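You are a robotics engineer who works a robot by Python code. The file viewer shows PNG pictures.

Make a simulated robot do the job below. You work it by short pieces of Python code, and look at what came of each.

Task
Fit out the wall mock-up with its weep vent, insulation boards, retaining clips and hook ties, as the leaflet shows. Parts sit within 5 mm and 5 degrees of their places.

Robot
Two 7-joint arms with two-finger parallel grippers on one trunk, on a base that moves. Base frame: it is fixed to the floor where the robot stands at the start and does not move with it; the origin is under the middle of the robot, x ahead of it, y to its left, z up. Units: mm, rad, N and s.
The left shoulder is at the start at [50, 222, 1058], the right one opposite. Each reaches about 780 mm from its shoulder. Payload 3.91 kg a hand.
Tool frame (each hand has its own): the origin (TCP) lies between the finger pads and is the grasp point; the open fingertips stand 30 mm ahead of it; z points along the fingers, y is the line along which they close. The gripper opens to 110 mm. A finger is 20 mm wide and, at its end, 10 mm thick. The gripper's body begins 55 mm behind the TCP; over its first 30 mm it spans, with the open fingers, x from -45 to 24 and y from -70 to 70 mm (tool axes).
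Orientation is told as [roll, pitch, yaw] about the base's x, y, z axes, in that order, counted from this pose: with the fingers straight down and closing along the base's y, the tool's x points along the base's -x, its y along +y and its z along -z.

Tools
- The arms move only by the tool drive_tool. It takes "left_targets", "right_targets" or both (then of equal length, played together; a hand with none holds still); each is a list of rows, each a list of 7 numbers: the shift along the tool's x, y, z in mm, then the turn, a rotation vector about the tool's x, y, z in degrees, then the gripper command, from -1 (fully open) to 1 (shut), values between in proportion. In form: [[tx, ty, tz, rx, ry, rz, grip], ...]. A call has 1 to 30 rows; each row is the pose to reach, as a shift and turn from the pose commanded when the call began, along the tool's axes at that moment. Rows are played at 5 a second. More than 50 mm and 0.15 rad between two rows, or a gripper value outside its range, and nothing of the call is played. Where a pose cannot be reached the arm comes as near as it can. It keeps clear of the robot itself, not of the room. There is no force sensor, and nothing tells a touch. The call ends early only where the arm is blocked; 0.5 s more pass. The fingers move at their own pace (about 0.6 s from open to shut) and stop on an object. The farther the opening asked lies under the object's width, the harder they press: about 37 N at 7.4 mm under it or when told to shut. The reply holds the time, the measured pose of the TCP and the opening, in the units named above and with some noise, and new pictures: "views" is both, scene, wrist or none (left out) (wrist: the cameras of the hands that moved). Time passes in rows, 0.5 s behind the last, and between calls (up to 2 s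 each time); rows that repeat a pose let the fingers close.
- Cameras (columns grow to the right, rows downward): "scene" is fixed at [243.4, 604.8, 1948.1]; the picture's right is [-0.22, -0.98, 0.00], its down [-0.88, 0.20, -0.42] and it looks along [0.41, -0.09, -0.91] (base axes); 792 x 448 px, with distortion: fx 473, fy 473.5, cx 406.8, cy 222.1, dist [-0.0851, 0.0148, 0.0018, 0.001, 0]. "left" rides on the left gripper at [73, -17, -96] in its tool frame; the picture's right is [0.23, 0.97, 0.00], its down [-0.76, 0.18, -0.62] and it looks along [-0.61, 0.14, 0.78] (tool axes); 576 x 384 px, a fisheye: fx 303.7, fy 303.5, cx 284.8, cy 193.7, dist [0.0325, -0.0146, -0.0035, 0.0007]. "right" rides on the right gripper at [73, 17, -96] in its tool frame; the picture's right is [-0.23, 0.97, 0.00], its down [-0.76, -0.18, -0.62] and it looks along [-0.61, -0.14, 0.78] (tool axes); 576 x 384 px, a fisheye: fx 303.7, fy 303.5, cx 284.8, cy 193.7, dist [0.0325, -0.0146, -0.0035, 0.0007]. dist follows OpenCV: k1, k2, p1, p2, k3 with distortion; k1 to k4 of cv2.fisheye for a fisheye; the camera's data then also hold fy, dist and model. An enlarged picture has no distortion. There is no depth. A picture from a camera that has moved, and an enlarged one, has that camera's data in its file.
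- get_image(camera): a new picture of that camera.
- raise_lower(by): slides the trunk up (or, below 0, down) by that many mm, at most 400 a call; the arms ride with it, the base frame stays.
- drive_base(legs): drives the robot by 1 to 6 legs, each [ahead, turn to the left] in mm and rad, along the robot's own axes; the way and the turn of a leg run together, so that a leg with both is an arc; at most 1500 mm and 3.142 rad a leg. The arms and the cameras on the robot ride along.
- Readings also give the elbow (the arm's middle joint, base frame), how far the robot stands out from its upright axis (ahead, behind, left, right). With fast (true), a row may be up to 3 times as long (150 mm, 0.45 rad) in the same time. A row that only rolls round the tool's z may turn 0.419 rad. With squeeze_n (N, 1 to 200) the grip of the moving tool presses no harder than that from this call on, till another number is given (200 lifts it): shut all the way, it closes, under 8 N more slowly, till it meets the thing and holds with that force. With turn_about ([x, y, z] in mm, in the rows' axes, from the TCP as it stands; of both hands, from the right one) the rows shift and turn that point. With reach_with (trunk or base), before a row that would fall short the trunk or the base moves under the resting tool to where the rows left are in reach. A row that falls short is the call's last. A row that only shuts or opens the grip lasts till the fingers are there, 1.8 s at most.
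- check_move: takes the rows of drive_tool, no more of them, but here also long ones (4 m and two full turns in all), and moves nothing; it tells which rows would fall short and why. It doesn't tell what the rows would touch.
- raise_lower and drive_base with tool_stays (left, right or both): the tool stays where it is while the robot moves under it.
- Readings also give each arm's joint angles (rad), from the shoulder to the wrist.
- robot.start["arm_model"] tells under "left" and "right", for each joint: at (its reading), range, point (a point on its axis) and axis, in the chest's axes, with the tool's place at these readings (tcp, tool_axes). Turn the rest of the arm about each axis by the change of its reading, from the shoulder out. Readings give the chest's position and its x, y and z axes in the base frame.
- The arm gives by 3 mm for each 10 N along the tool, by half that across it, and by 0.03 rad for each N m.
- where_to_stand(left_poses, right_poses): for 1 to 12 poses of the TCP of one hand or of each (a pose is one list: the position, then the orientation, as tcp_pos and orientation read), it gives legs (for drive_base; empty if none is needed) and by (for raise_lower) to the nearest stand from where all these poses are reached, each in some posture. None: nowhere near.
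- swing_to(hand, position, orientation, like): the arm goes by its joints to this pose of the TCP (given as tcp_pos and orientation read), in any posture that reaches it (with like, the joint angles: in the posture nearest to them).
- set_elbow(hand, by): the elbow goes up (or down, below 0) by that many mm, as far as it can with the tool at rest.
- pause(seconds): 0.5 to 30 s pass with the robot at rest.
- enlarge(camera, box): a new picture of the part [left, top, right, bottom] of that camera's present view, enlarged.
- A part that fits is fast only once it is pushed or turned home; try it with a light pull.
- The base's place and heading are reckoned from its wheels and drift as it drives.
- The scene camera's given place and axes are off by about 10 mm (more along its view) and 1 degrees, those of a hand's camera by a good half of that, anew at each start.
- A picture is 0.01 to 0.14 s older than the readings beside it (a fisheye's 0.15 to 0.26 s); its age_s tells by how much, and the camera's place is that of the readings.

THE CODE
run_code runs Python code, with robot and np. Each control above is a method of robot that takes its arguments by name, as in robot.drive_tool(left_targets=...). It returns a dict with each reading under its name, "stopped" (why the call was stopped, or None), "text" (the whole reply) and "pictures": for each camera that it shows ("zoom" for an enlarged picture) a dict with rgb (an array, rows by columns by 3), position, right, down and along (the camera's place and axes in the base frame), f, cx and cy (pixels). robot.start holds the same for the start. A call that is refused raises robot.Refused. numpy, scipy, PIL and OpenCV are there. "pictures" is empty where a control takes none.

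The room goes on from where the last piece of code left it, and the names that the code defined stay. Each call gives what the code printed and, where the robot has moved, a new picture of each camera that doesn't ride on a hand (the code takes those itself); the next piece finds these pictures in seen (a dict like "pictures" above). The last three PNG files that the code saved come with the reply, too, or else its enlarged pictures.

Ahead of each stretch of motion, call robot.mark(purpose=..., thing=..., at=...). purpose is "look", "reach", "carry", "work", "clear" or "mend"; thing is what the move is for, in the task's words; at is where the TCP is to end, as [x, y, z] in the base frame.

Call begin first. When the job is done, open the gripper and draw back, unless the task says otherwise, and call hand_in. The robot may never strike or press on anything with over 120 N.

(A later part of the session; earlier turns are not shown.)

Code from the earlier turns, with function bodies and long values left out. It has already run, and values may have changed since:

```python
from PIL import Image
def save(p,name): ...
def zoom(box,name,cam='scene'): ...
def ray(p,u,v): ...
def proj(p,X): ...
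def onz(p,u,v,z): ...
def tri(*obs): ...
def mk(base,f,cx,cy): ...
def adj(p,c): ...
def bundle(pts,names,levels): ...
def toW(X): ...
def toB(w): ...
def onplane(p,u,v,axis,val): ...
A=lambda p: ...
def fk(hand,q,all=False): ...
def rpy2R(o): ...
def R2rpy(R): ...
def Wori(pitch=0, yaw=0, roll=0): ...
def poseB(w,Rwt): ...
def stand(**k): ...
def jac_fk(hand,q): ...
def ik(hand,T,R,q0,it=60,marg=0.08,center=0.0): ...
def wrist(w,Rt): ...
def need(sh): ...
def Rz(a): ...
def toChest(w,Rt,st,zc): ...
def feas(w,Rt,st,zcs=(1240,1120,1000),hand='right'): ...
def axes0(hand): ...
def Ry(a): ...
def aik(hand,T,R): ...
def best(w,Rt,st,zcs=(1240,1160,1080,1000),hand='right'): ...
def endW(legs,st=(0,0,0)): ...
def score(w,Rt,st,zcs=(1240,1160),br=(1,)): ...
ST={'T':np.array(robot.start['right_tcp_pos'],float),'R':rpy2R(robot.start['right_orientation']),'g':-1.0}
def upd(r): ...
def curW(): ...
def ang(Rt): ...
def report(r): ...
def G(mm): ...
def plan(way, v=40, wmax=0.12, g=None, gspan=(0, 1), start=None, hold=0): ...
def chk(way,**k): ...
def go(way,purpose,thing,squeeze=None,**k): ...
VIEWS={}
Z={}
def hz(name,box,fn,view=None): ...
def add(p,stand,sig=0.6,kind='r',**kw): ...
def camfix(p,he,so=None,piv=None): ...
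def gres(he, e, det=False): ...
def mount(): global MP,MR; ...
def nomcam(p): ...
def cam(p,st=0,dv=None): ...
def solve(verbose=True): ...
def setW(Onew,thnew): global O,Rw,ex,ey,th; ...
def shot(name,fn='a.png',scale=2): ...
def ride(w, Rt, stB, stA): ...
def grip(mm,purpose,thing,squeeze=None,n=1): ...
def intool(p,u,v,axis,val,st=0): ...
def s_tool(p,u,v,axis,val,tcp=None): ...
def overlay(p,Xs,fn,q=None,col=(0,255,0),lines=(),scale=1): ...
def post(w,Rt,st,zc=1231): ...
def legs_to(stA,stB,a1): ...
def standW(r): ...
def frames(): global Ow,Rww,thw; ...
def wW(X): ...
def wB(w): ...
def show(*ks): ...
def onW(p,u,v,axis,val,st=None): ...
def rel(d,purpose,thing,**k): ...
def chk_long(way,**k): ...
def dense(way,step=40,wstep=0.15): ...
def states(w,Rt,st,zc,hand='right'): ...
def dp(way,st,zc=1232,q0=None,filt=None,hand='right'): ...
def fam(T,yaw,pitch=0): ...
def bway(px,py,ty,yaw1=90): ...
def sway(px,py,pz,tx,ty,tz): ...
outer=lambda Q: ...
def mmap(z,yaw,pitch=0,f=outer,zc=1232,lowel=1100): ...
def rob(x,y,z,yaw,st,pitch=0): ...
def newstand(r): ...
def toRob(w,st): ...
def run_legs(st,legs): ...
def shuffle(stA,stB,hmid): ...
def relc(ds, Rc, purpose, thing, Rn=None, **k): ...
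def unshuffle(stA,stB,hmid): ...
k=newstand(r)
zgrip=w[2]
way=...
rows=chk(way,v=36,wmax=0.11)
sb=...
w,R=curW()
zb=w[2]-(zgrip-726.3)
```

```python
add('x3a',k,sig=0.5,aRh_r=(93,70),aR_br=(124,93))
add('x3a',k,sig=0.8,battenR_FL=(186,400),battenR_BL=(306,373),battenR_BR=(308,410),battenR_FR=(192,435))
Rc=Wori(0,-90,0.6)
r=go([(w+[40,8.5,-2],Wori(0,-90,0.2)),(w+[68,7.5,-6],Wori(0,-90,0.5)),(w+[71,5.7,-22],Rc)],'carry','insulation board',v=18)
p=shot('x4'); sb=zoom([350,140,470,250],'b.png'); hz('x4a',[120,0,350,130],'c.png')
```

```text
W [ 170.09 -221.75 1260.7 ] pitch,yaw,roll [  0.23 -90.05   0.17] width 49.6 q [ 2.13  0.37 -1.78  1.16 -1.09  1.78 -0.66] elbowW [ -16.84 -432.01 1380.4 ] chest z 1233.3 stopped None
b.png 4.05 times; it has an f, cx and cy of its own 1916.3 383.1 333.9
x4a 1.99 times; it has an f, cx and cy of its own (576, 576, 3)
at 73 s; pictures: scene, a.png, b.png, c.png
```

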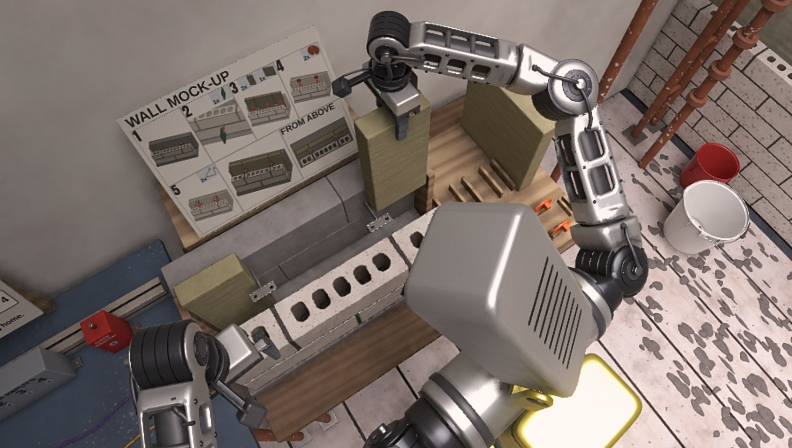

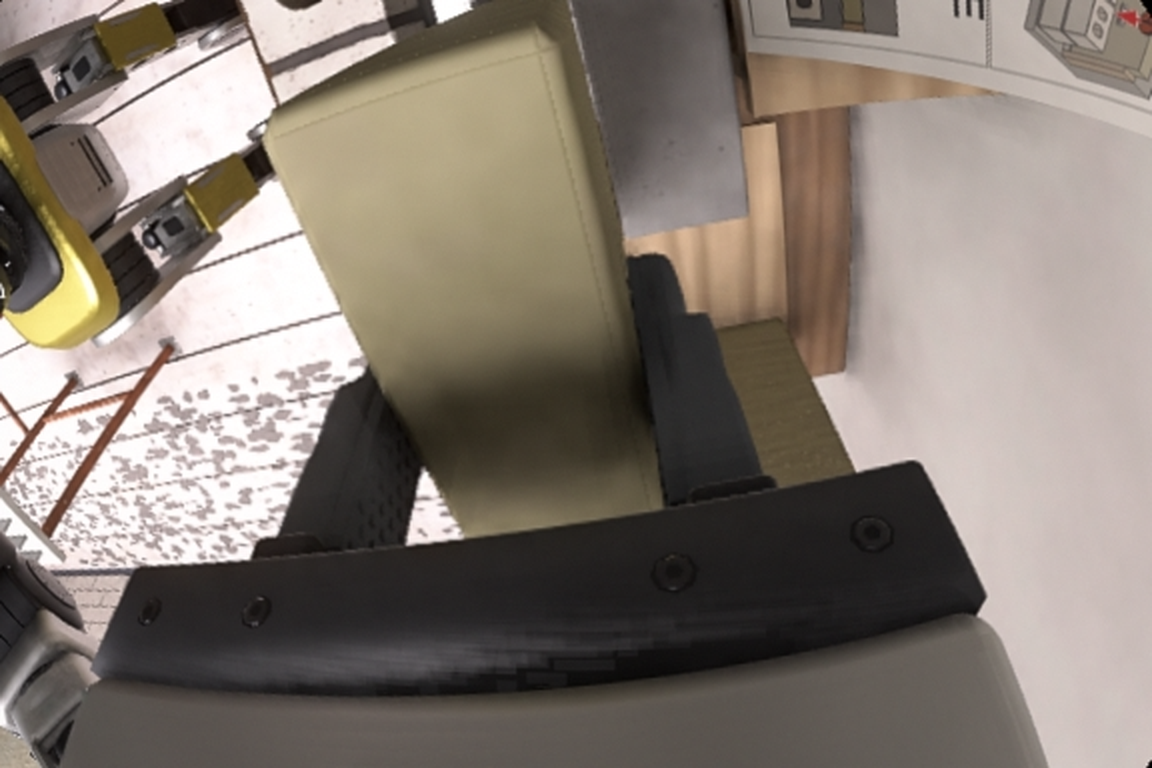

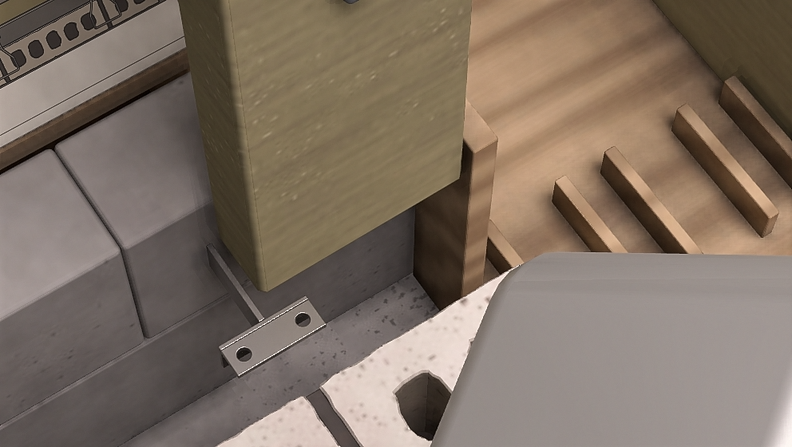

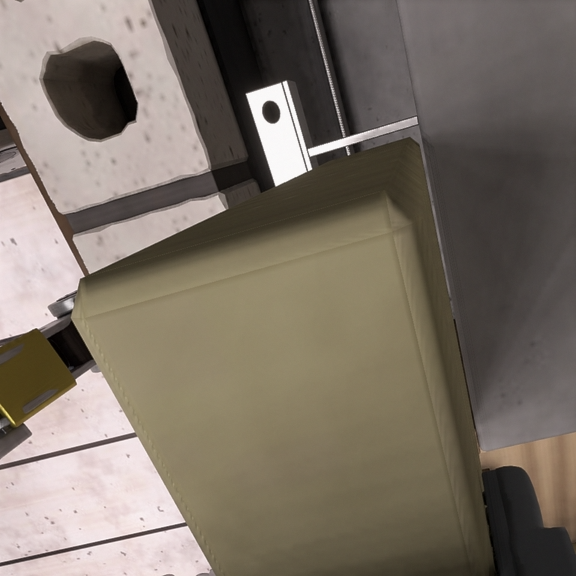

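```python
w,R=curW(); zb=w[2]-(zgrip-726.3)
print('hand foot',onW('x4a',410,138,2,zb+2),onW('x4a',345,158,2,zb+2),'back',onW('x4a',420,146,2,zb+3),'web right',onW('x4a',416,124,2,961.5),onW('x4a',310,157,2,961.5),'web left',onW('x4a',414,117,2,961.5),'leaf',onW('x4a',425,160,2,1008),onW('x4a',482,448,2,1008),onW('x4a',399,5,2,1008))
print('scene foot',onW(sb,266,292,2,zb+1),onW(sb,460,177,2,zb+1),onW(sb,259,290,2,zb+2),onW(sb,220,237,2,zb+2),'web',onW(sb,213,245,2,961.5),'batten',onW(sb,478,151,2,1009.2))
```

```text
hand foot [ 191.54 -154.25  972.9 ] [ 157.14 -154.65  972.9 ] back [ 195.72 -158.49  973.9 ] web right [ 195.77 -149.67  961.5 ] [ 138.16 -150.36  961.5 ] web left [ 195.43 -146.71  961.5 ] leaf [ 196.84 -162.92 1008.  ] [ 198.93 -310.82 1008.  ] [ 197.97 -110.08 1008.  ]
scene foot [ 150.86 -161.    971.9 ] [ 151.95 -297.02  971.9 ] [ 153.72 -158.1   972.9 ] [ 195.47 -157.24  972.9 ] web [ 198.78 -153.39  961.5 ] batten [ 143.75 -302.32 1009.2 ]
at 73 s; pictures: none, as the robot has not moved
```

```python
Rc2=Wori(0,-90,0.85)
r=relc([[1.2,1.2,-5],[1.4,1.2,-40],[1.4,1.2,-184]],Rc,'carry','insulation board',Rn=Rc2,v=20); Rc=Rc2
p=shot('x5'); sb=zoom([350,140,470,250],'b.png'); hz('x5a',[120,0,350,130],'c.png')
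```

```text
W [ 172.48 -220.67 1077.8 ] pitch,yaw,roll [  0.   -90.11   0.11] width 49.6 q [ 1.87  0.46 -1.91  1.44 -1.28  1.41 -0.54] elbowW [  11.9 -454.4 1308.9] chest z 1232.9 stopped None
b.png 4.05 times; it has an f, cx and cy of its own 1916.3 383.1 333.9
x5a 1.99 times; it has an f, cx and cy of its own (576, 576, 3)
at 76 s; pictures: scene, a.png, b.png, c.png
```

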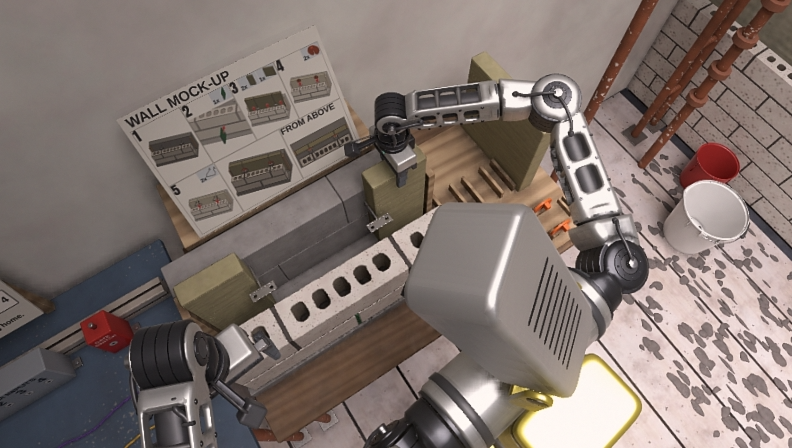

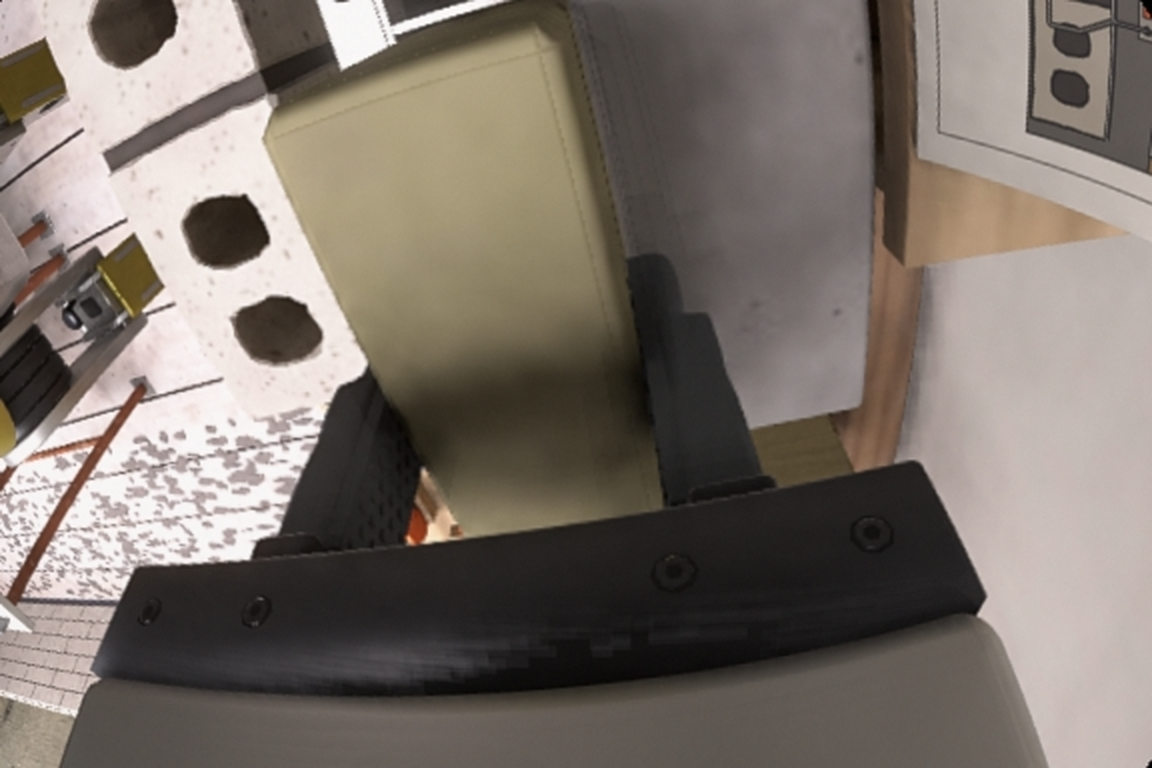

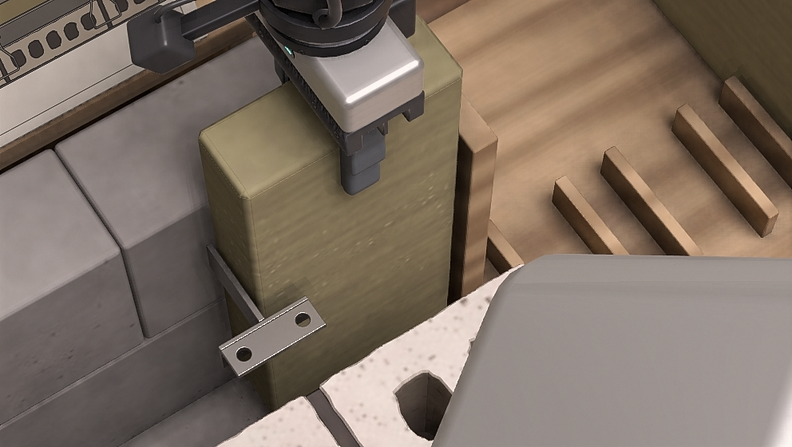

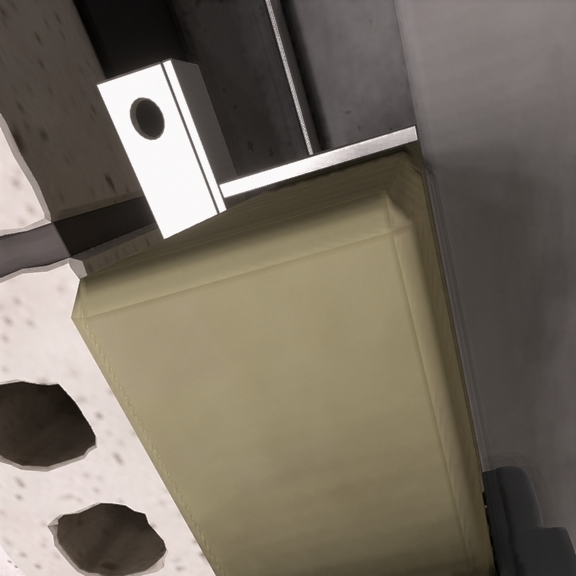

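```python
r=relc([[0,0,-29.7]],Rc,'carry','insulation board',v=7)
p=shot('x6'); sb=zoom([350,140,470,250],'b.png')
```

```text
W [ 172.19 -220.89 1046.8 ] pitch,yaw,roll [  0.11 -90.11   0.17] width 49.6 q [ 1.82  0.46 -1.93  1.45 -1.32  1.36 -0.52] elbowW [  13.53 -455.18 1294.2 ] chest z 1233.0 stopped None
b.png 4.05 times; it has an f, cx and cy of its own 1916.3 383.1 333.9
at 78 s; pictures: scene, a.png, b.png
```

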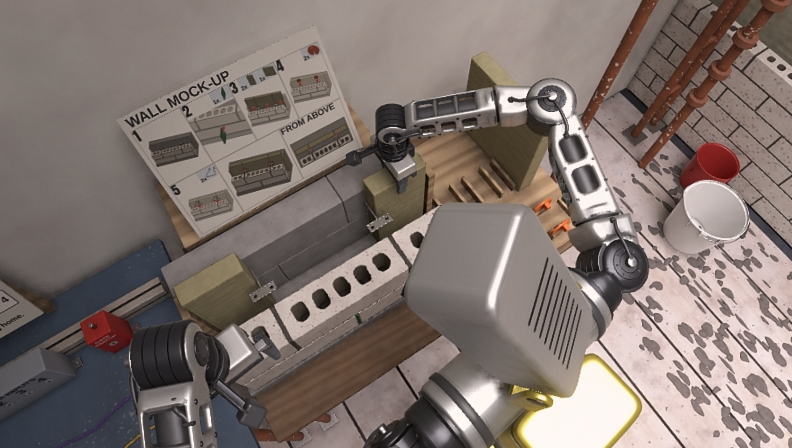

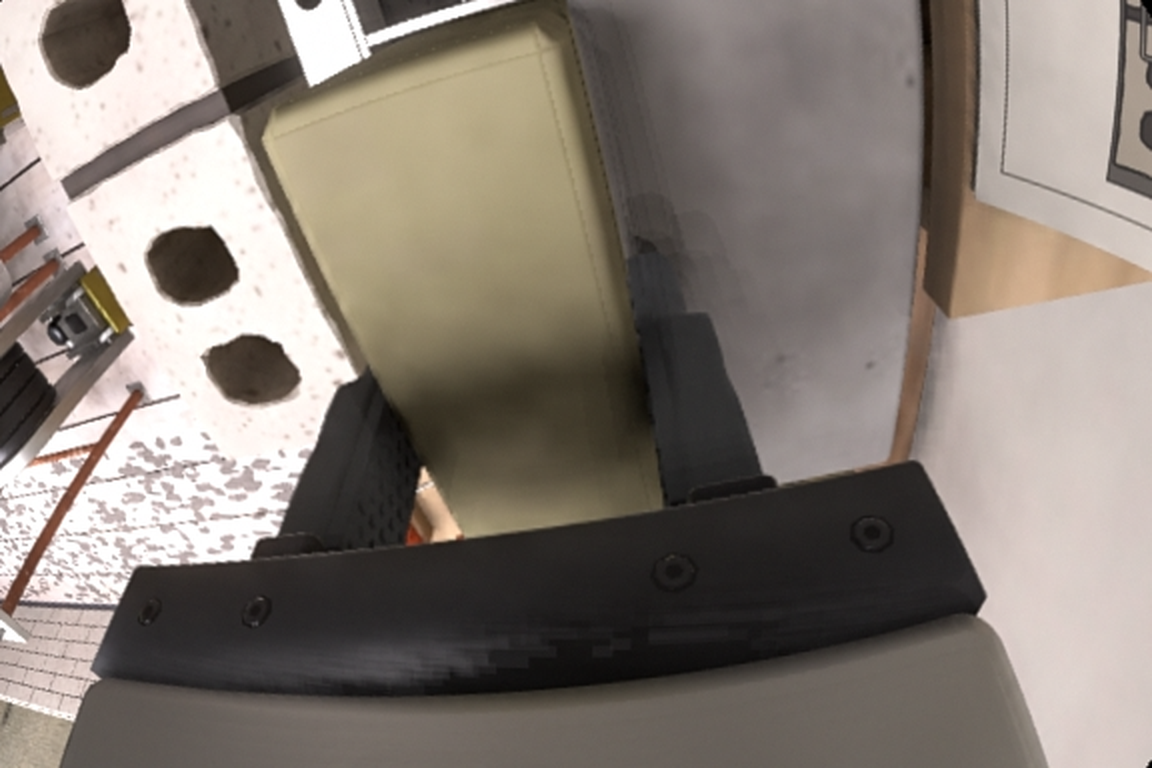

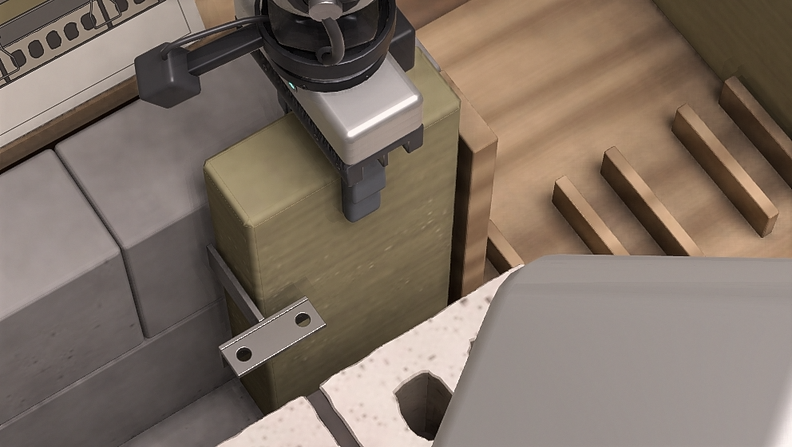

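```python
r=grip(80,'clear','insulation board')
p=shot('x7',None); hz('x7a',[120,0,350,130],None)
a=np.array(Z['x5a']['rgb'],dtype=np.uint8); b=np.array(Z['x7a']['rgb'],dtype=np.uint8); Image.fromarray(np.hstack([a,b])).save('c.png')
w,R=curW()
way=[(w+[0,0,55],Wori(0,-90)),([185,-400,1120],Wori(0,-135)),([228,-612,1085],Wori(0,180))]
rows=chk(way+[([230,-616,1015],Wori(0,180))],v=38,wmax=0.12)
r=go(way,'reach','insulation board',v=38,wmax=0.12)
p=shot('x8'); sb=zoom([350,140,470,250],'b.png')
```

```text
W [ 171.19 -220.12 1045.4 ] pitch,yaw,roll [  0.29 -89.82   0.57] width 79.6 q [ 1.82  0.46 -1.93  1.46 -1.33  1.35 -0.52] elbowW [  13.53 -455.18 1294.2 ] chest z 1232.9 stopped None
x7a 1.99 times; it has an f, cx and cy of its own (576, 576, 3)
19 rows: every row is in reach
W [ 228.29 -612.76 1083.4 ] pitch,yaw,roll [  0.34 179.88  -0.23] width 79.6 q [ 1.89  0.93 -2.08  0.81 -1.25  1.52 -0.06] elbowW [ -57.15 -577.44 1283.2 ] chest z 1232.9 stopped None
b.png 4.05 times; it has an f, cx and cy of its own 1916.3 383.1 333.9
at 83 s; pictures: scene, c.png, a.png, b.png
```

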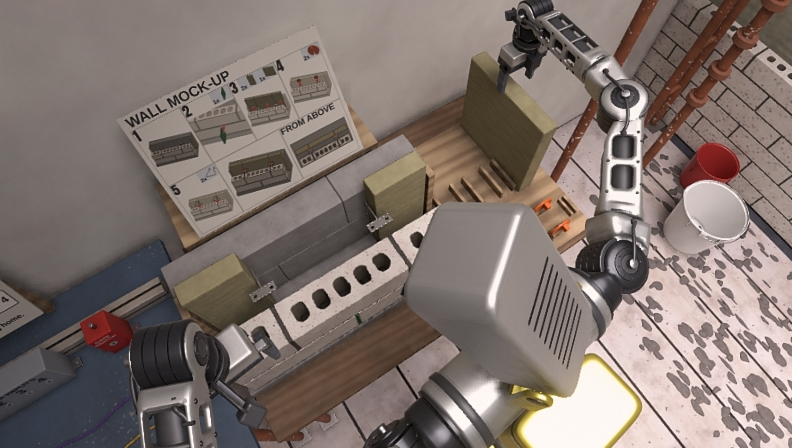

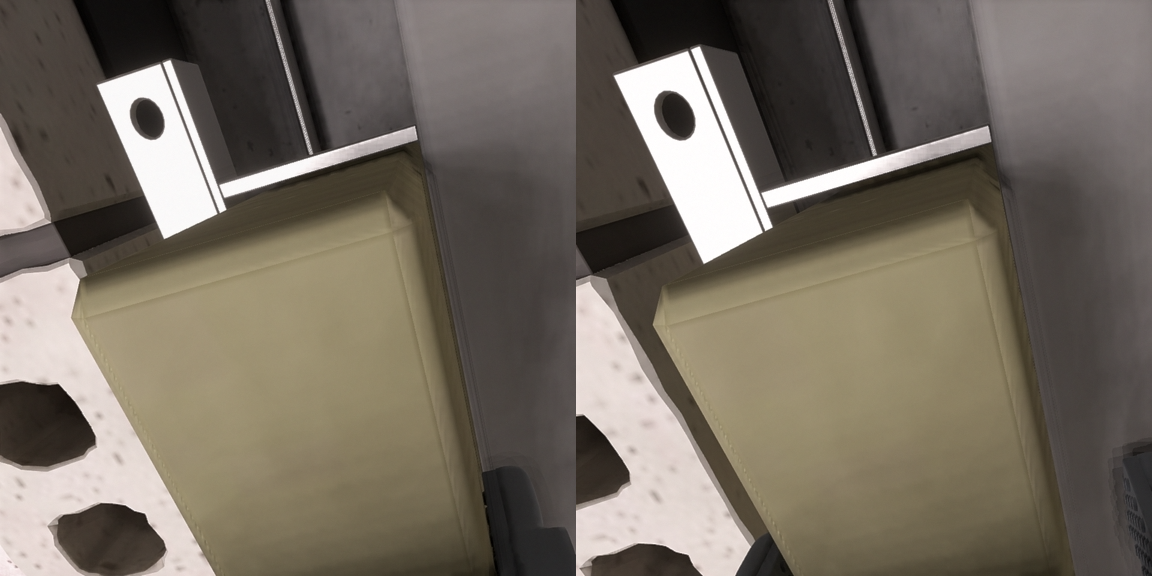

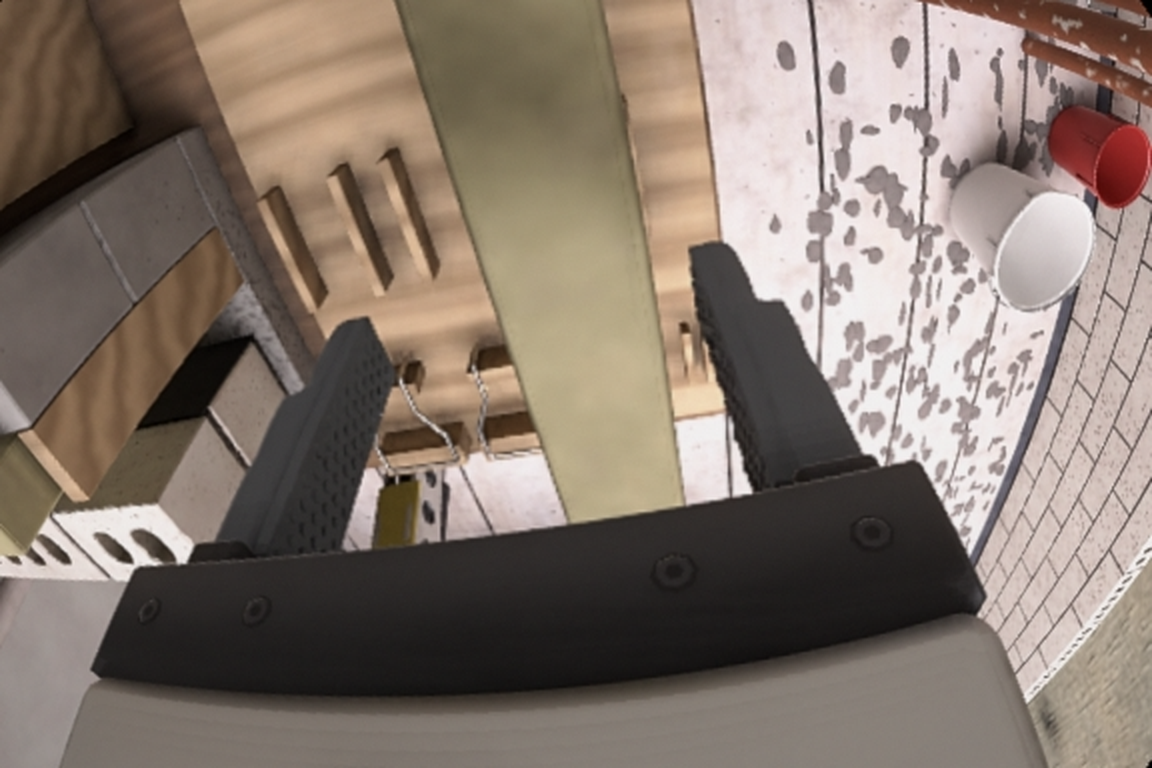

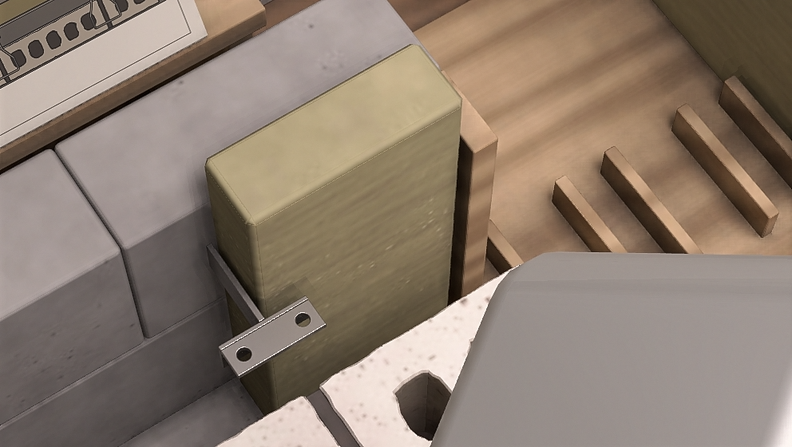

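```python
v=VIEWS['x8']
e=[onW(v,u/2-.25,vv/2-.25,2,1023.5) for u,vv in [(398,4),(566,520),(602,4),(684,501)]]; print(e)
hz('x8a',[0,180,130,300],'b.png')
print('right board',[onW(sb,u,vv,2,1056) for u,vv in [(249,223),(461,101),(207,164),(414,44)]])
print('batten',[onW(v,u/2-.25,vv/2-.25,2,1009.2) for u,vv in [(88,500),(33,428)]],'brickBR',onW(v,151/2,503/2,2,960.4))
yc=np.mean([x[1] for x in e]); print(yc)
```

```text
[array([ 307.55, -597.95, 1023.5 ]), array([ 110.3 , -593.55, 1023.5 ]), array([ 293.99, -646.11, 1023.5 ]), array([ 110.34, -642.93, 1023.5 ])]
x8a 2.20 times; it has an f, cx and cy of its own (576, 576, 3)
right board [array([ 153.46, -157.46, 1056.  ]), array([ 153.88, -295.38, 1056.  ]), array([ 196.93, -157.45, 1056.  ]), array([ 199.16, -294.4 , 1056.  ])]
batten [array([ 150.88, -321.73, 1009.2 ]), array([ 206.68, -327.17, 1009.2 ])] brickBR [  95.59 -298.19  960.4 ]
-620.1333915059498
at 83 s; pictures: b.png
```

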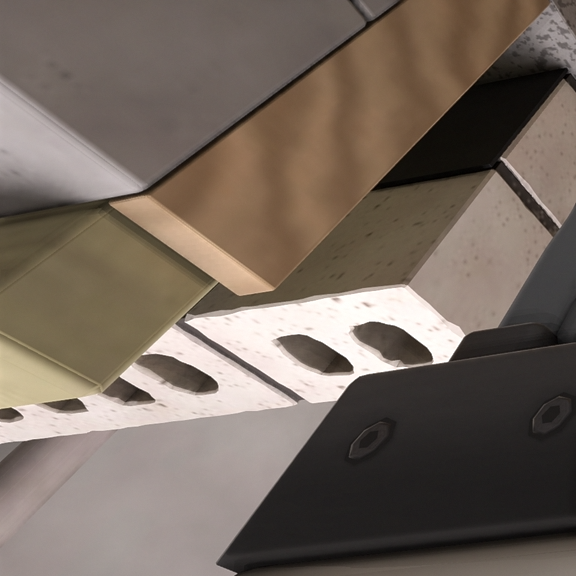

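```python
old=VIEWS['x8']; p=shot('x8b')
print(np.abs(np.array(old['rgb'],float)-np.array(p['rgb'],float)).mean(), old['position'],p['position'],old['along'],p['along'],old['age_s'],p['age_s'],Z['x8a'].get('age_s'))
print('zoom batten',[onW('x8a',u,vv,2,1009.2) for u,vv in [(274,291),(147,196)]],'brickBR',onW('x8a',409,286,2,960.4))
hz('x8c',[180,0,370,280],'b.png')
```

```text
1.5927764515817902 [1023.1  148.5 1180.4] [1023.1  148.5 1180.4] [-0.63 -0.06 -0.78] [-0.63 -0.06 -0.78] 0.198 0.198 0.198
zoom batten [array([ 149.84, -322.22, 1009.2 ]), array([ 205.27, -324.21, 1009.2 ])] brickBR [  92.97 -303.56  960.4 ]
x8c 1.77 times; it has an f, cx and cy of its own (576, 576, 3)
at 83 s; pictures: a.png, b.png
```

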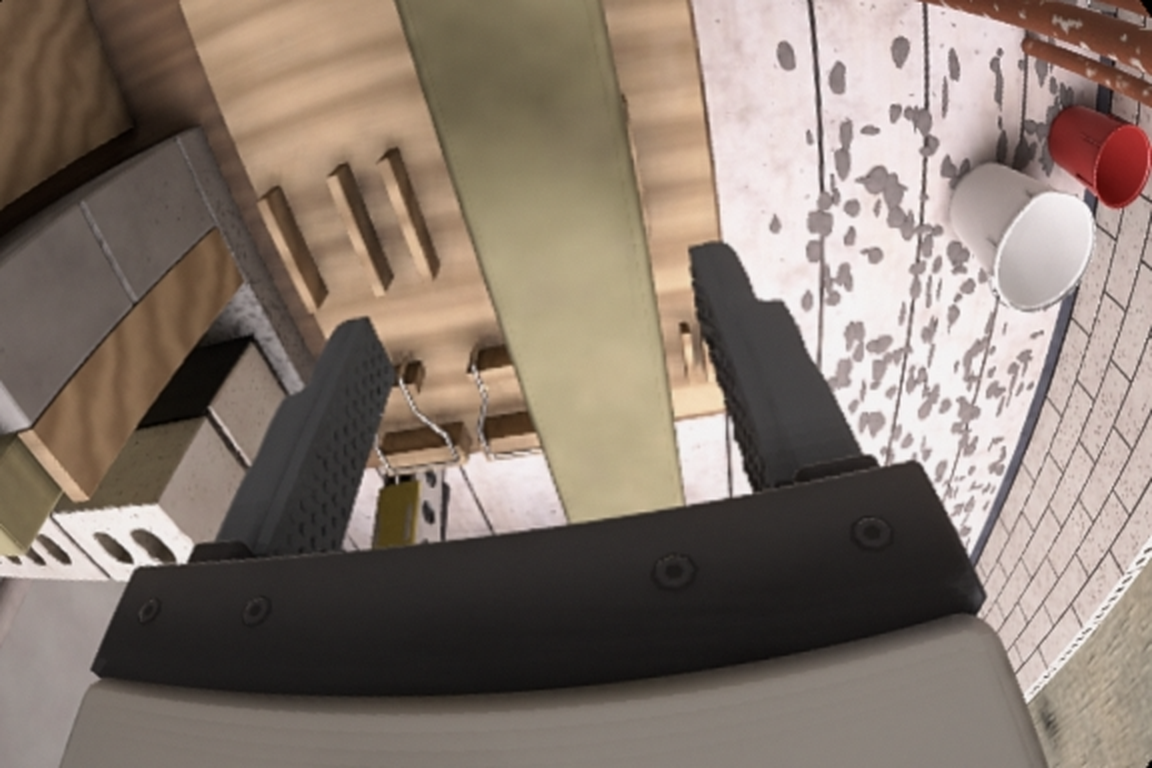

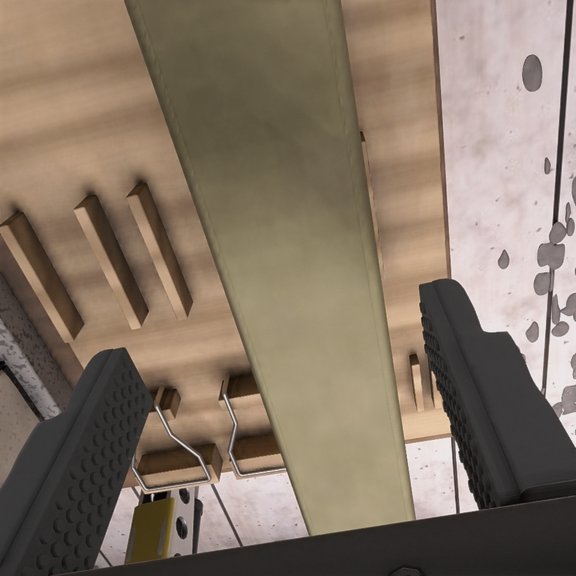

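```python
r=go([([228.3,-613,1015],Wori(0,180))],'reach','insulation board',v=20,hold=1)
p=shot('x9'); hz('x9a',[120,0,380,280],'b.png'); sb=zoom([450,45,570,150],'c.png')
```

```text
W [ 229.35 -613.97 1015.1 ] pitch,yaw,roll [ -0.06 179.94   0.17] width 79.6 q [ 1.74  0.94 -2.07  0.83 -1.25  1.37 -0.05] elbowW [ -51.13 -579.01 1255.4 ] chest z 1232.9 stopped None
x9a 1.65 times; it has an f, cx and cy of its own (576, 576, 3)
c.png 4.10 times; it has an f, cx and cy of its own 1940.0 -35.1 743.4
at 84 s; pictures: scene, a.png, b.png, c.png
```

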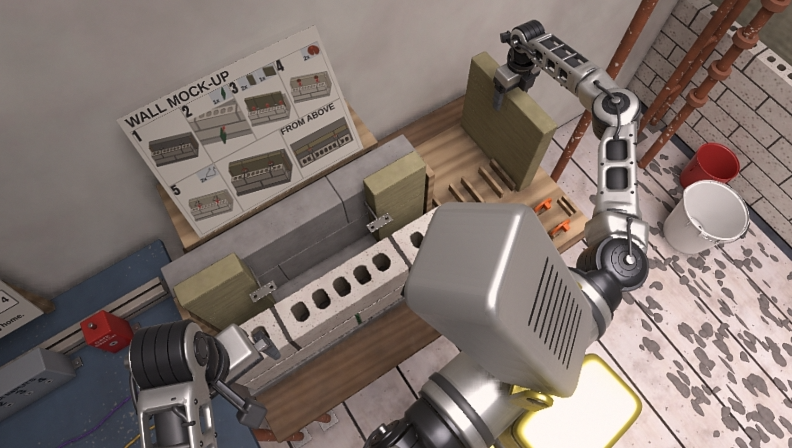

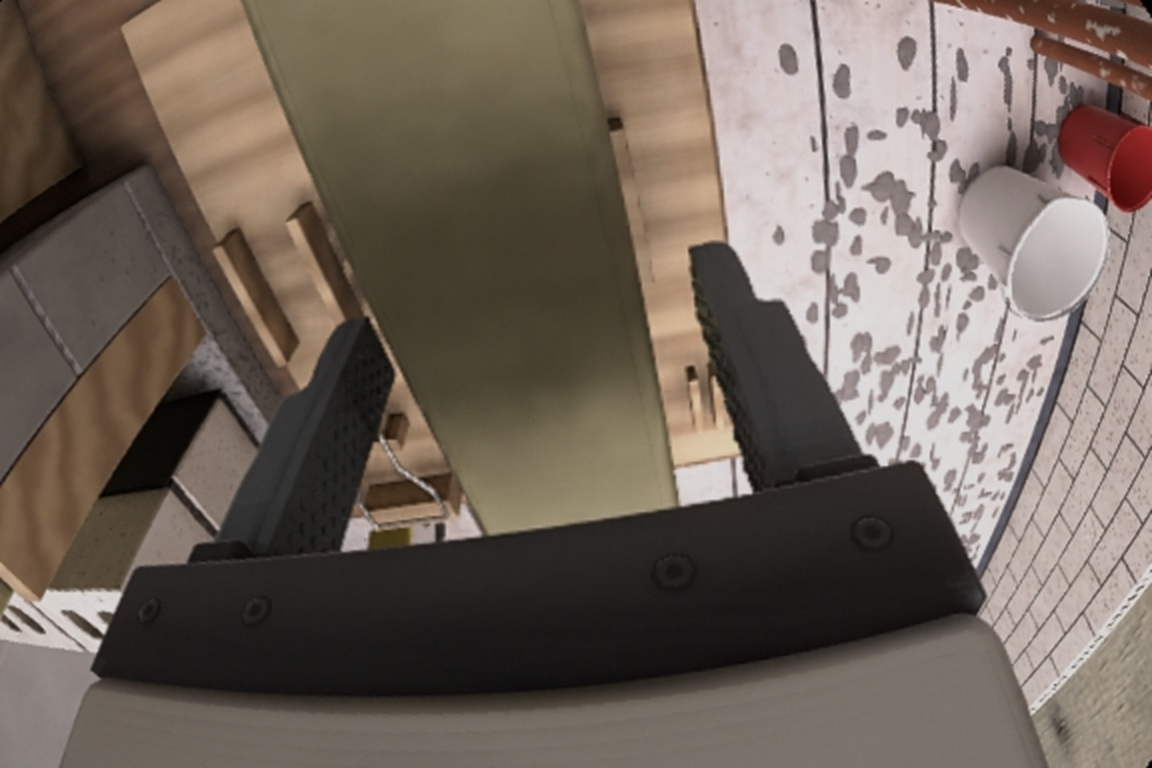

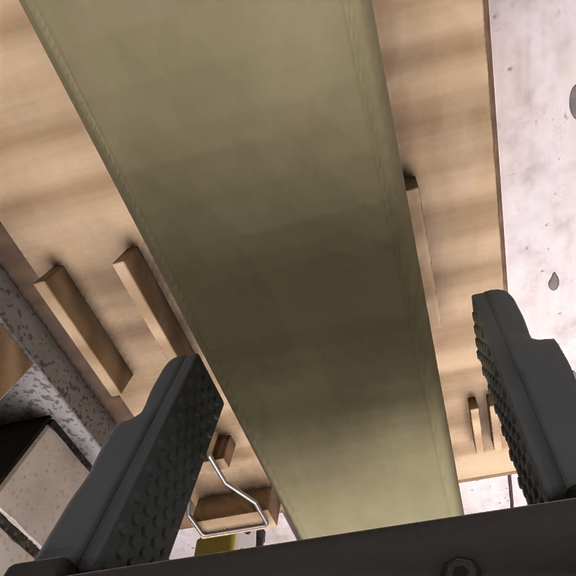

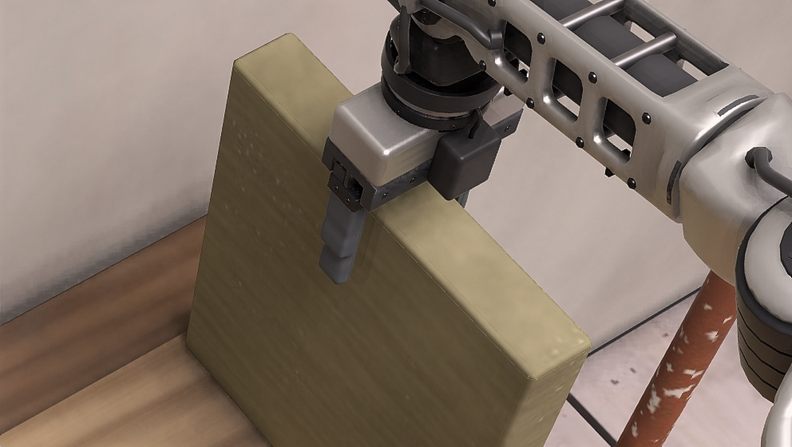

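```python
print([intool(Z['x9a'],u,vv,2,-7.5) for u,vv in [(18,0),(299,540),(371,0),(462,514)]])
print([intool(Z['x2b'],u,vv,2,-6.5) for u,vv in [(0,178),(160,462),(364,0),(437,421)]])
print('finger tip outer',onW(sb,320,268,2,986),onW(sb,342,284,2,986),onW(sb,323,243,2,1003),onW(sb,343,258,2,1003))
print('board ends',[onW(sb,u,vv,2,1023.5) for u,vv in [(234,62),(289,33),(591,340),(531,377)]])
print('landmarks',onW(VIEWS['x9'],36/2-.25,602/2-.25,2,1009.2),onW('x9a',263,524,2,766.5),onW('x9a',200,534,2,766.5),onW('x9a',212,458,2,766.5)); show('tie1R','tie1L','battenR_FR')
```

```text
[array([ 87.19, -20.31,  -7.5 ]), array([-36.69, -20.07,  -7.5 ]), array([76.21, 27.3 , -7.5 ]), array([-36.25,  27.26,  -7.5 ])]
[array([ 25.86, -25.23,  -6.5 ]), array([-36.82, -24.85,  -6.5 ]), array([38.7 , 26.11, -6.5 ]), array([-37.2 ,  24.96,  -6.5 ])]
finger tip outer [ 237.3  -564.66  986.  ] [ 219.95 -568.51  986.  ] [ 242.34 -567.35 1003.  ] [ 226.4  -570.55 1003.  ]
board ends [array([ 376.24, -595.34, 1023.5 ]), array([ 376.43, -639.42, 1023.5 ]), array([  87.27, -642.35, 1023.5 ]), array([  86.54, -595.65, 1023.5 ])]
landmarks [ 150.28 -325.88 1009.2 ] [ -87.75 -434.76  766.5 ] [ -87.37 -362.24  766.5 ] [  15.64 -422.6   766.5 ]
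tie1R [ -93.34 -434.56  766.74] [0.93 0.94 0.86]
tie1L [ -93.26 -362.03  767.15] [1.03 1.13 0.9 ]
battenR_FR [ 144.3  -316.15 1009.19] [1.24 1.23 0.77]
at 84 s; pictures: none, as the robot has not moved
```

```python
robot.mark(purpose='reach',thing='insulation board',at=[float(x) for x in ST['T']])
r=robot.drive_tool(right_targets=[[0,3.2,0,0,0,0,G(60)],[0,3.2,0,0,0,0,1]]); ST['g']=1.0; upd(r); report(r)
w,R=curW(); zgrip=w[2]; stA=standW(r); SB=(stA[0],stA[1],26)
way=[(w+[0,0,45],R),([165,-590,1185],Wori(0,-174)),([88,-525,1282],Wori(0,-140)),([62,-430,1282],Wori(0,-103)),([66,-170,1282],Wori(0,-99))]
rows=chk(way,v=38,wmax=0.11)
chk_long(way+[ride(w_,R_,SB,stA) for w_,R_ in [([100,0,1282],Wori(0,-90)),([174,0,1270],Wori(0,-90)),([174,0,1046],Wori(0,-90))]])
# clearance of the board's corners from the inner wall parts along the path
plan(way,v=38,wmax=0.11); mn=[]
for pp,RR in ST['path']:
    cs=np.array([pp+RR@[sx*147,sy*25,289] for sx in(-1,1) for sy in(-1,1)])
    mn.append(min([np.hypot(max(143-c[0],0),max(-317-c[1],0)) for c in cs]+[np.linalg.norm([max(-c[0],0),max(-299-c[1],0),max(c[2]-961,0)]) for c in cs]))
print(np.round(mn))
if 'every row' in robot.check_move(right_targets=rows)['text'] and min(mn)>15:
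    r=go(way,'carry','insulation board',v=38,wmax=0.11); p=shot('x10')
```

```text
W [ 227.3  -615.91 1017.2 ] pitch,yaw,roll [ -0.17 180.     0.  ] width 49.8 q [ 1.74  0.95 -2.07  0.82 -1.25  1.38 -0.07] elbowW [ -53.11 -578.64 1253.7 ] chest z 1232.9 stopped None
25 rows: every row is in reach
every row is in reach
[274. 274. 267. 257. 244. 228. 203. 177. 151. 126. 101.  77.  55.  36.  34.   9.  21.  25.  27.  28.  29.  29.  29.  29.  29.]
at 85 s; pictures: scene
```

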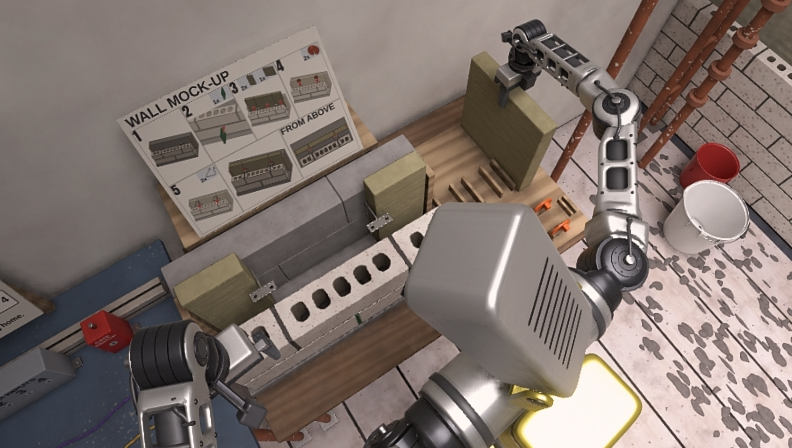

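```python
way=[(w+[0,0,45],R),([160,-600,1185],Wori(0,-172)),([85,-545,1282],Wori(0,-130)),([55,-470,1282],Wori(0,-100)),([62,-170,1282],Wori(0,-98))]
rows=chk(way,v=38,wmax=0.11); mn=[]
for pp,RR in ST['path']:
    cs=np.array([pp+RR@[sx*147,sy*25,289] for sx in(-1,1) for sy in(-1,1)])
    mn.append(min([np.hypot(max(143-c[0],0),max(-317-c[1],0)) for c in cs]+[np.linalg.norm([max(-c[0],0),max(-299-c[1],0),max(c[2]-961,0)]) for c in cs]))
print(np.round(mn))
if 'every row' in robot.check_move(right_targets=rows)['text'] and min(mn)>22:
    r=go(way,'carry','insulation board',v=38,wmax=0.11); p=shot('x10')
```

```text
26 rows: every row is in reach
[274. 274. 267. 258. 248. 233. 212. 190. 169. 148. 128. 108.  88.  72.  65.  47.  39.  32.  32.  32.  32.  32.  32.  32.  32.  32.]
W [  62.75 -170.87 1280.4 ] pitch,yaw,roll [  0.11 -98.07   0.29] width 49.8 q [ 2.4   0.34 -1.9   1.52 -0.81  1.63 -0.25] elbowW [ -60.8  -429.64 1440.2 ] chest z 1233.3 stopped None
at 91 s; pictures: scene, a.png
```

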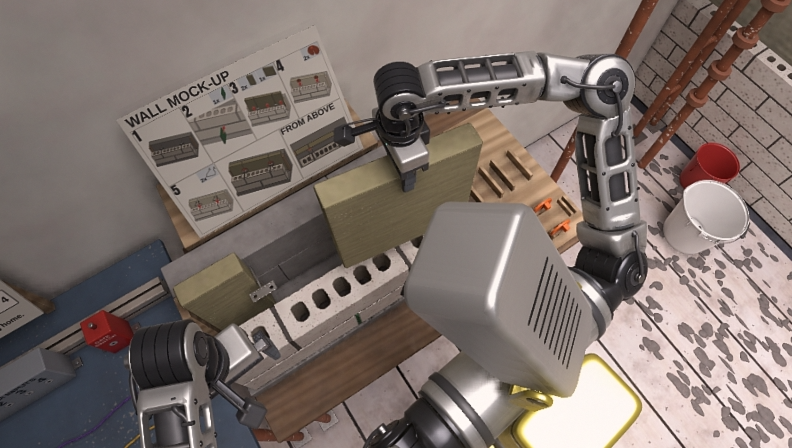

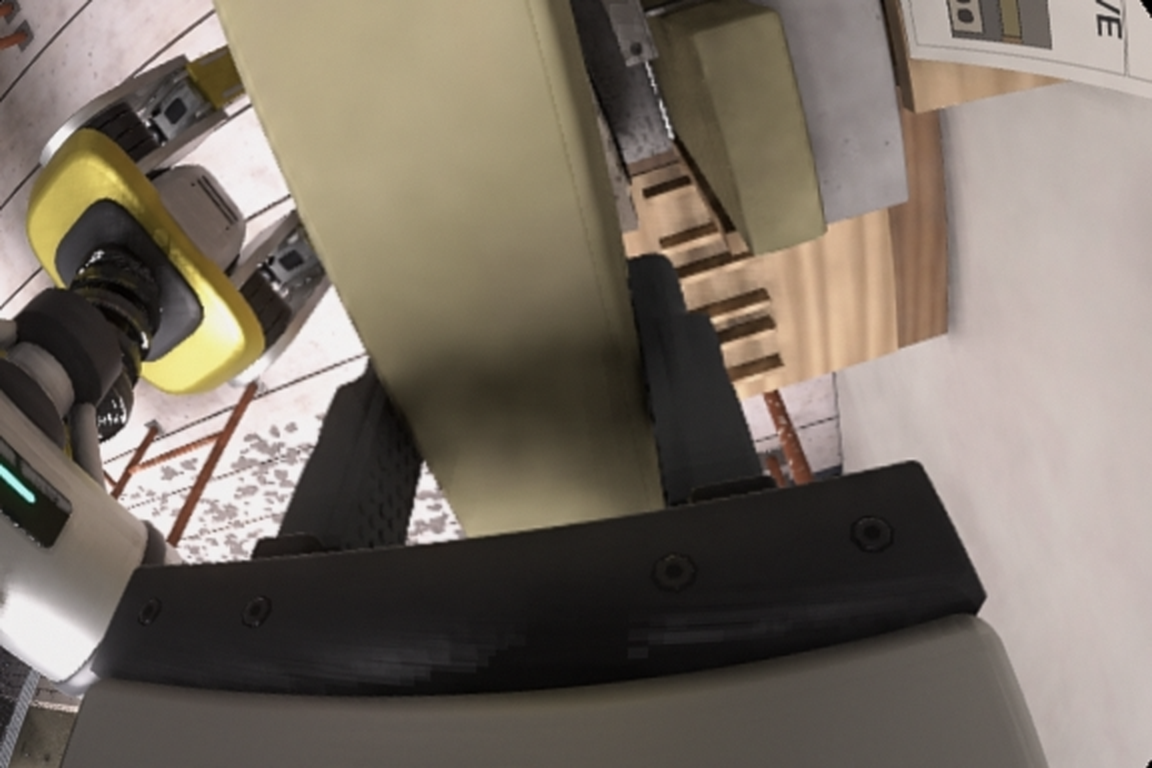

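```python
stA=standW(r); SB=(stA[0],stA[1],26)
robot.mark(purpose='carry',thing='insulation board',at=[float(x) for x in toB(ride(*curW(),stA,SB)[0])])
r=robot.drive_base(legs=[[0,float(np.radians(26-stA[2]))]]); upd(r); report(r); print(standW(r))
r=go([([100,2,1280],Wori(0,-90))],'carry','insulation board',v=22,wmax=0.08,hold=1)
p=shot('y1'); sb=zoom([225,170,405,320],'b.png'); hz('y1a',[270,0,470,200],'c.png')
```

```text
W [  53.86  -78.   1280.6 ] pitch,yaw,roll [  0.23 -84.95   0.23] width 49.8 q [ 2.4   0.34 -1.9   1.52 -0.81  1.63 -0.25] elbowW [  -8.34 -359.16 1442.5 ] chest z 1233.3 stopped stopped in leg 1: the robot was blocked (the scanner: something stands in the base's way); the commanded pose is now the measured one
[-343.46 -152.21   19.67]
W [ 101.05    0.78 1280.4 ] pitch,yaw,roll [ -0.29 -89.99   0.34] width 49.8 q [ 2.26  0.04 -1.91  1.02 -0.84  1.7  -0.32] elbowW [  -2.19 -262.31 1418.6 ] chest z 1233.3 stopped None
b.png 2.94 times; it has an f, cx and cy of its own 1389.8 670.1 155.6
y1a 2.15 times; it has an f, cx and cy of its own (576, 576, 3)
at 97 s; pictures: scene, a.png, b.png, c.png
```

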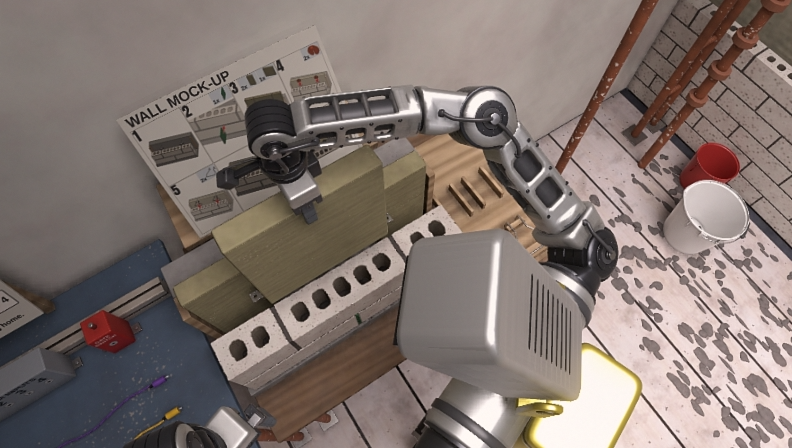

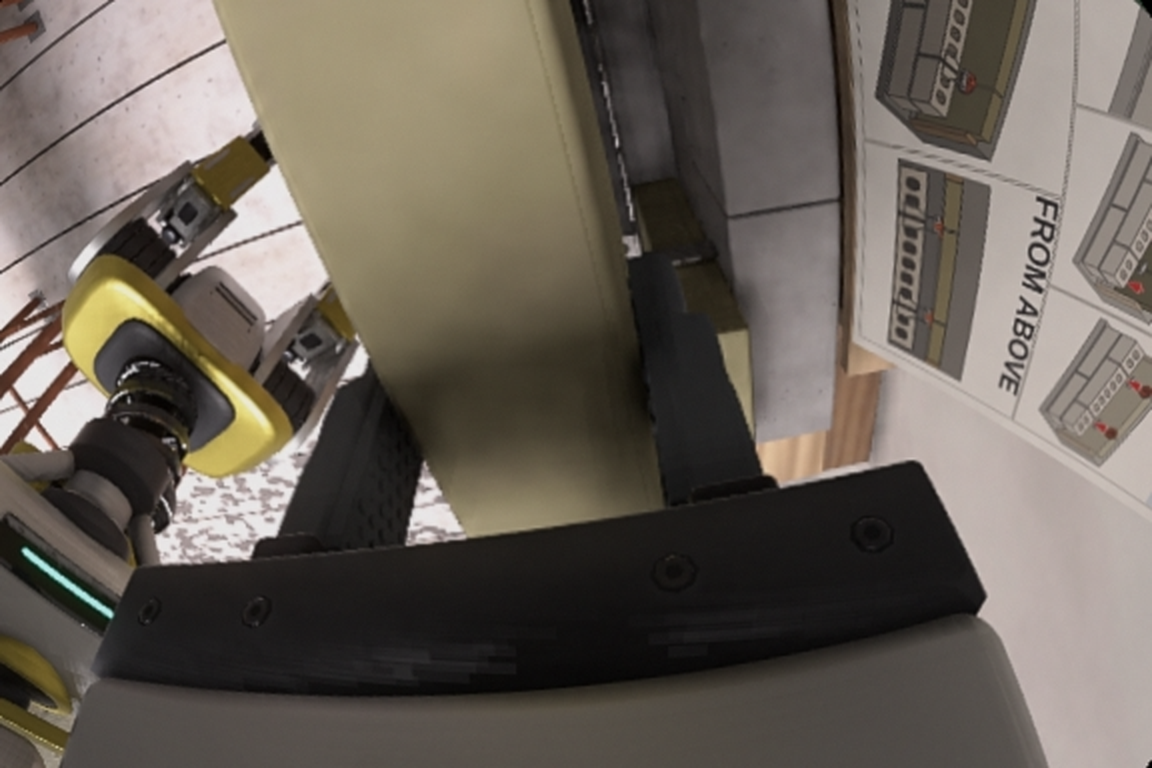

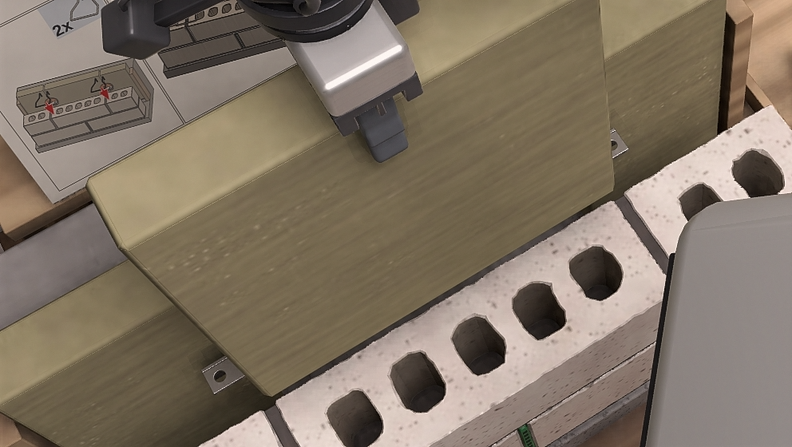

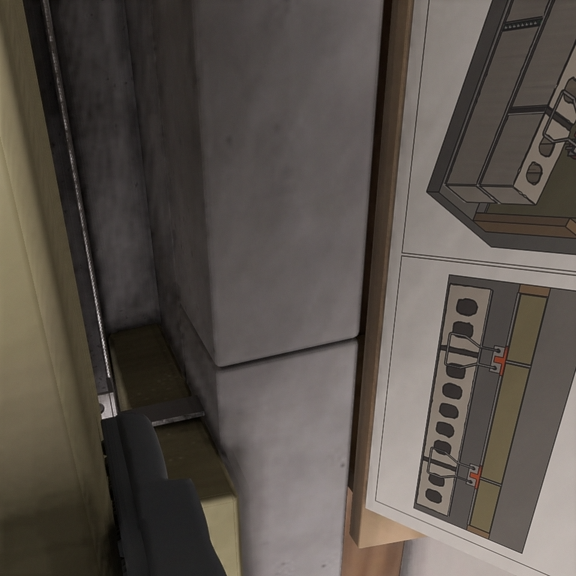

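```python
sL=zoom([235,265,295,315],'a.png'); sR=zoom([360,205,420,255],'b.png'); hz('y1b',[435,70,505,195],'c.png')
w,R=curW()
chk([([150,0,1278],Wori(0,-90,0.3)),([173,0,1260],Wori(0,-90,0.7)),([174,0,1045],Wori(0,-90,0.7))],v=20)
```

```text
a.png 8.77 times; it has an f, cx and cy of its own 4147.5 1653.4 -377.7
b.png 8.94 times; it has an f, cx and cy of its own 4229.6 546.2 152.9
y1b 3.58 times; it has an f, cx and cy of its own (576, 576, 3)
17 rows: every row is in reach
at 97 s; pictures: scene, a.png, b.png, c.png
```

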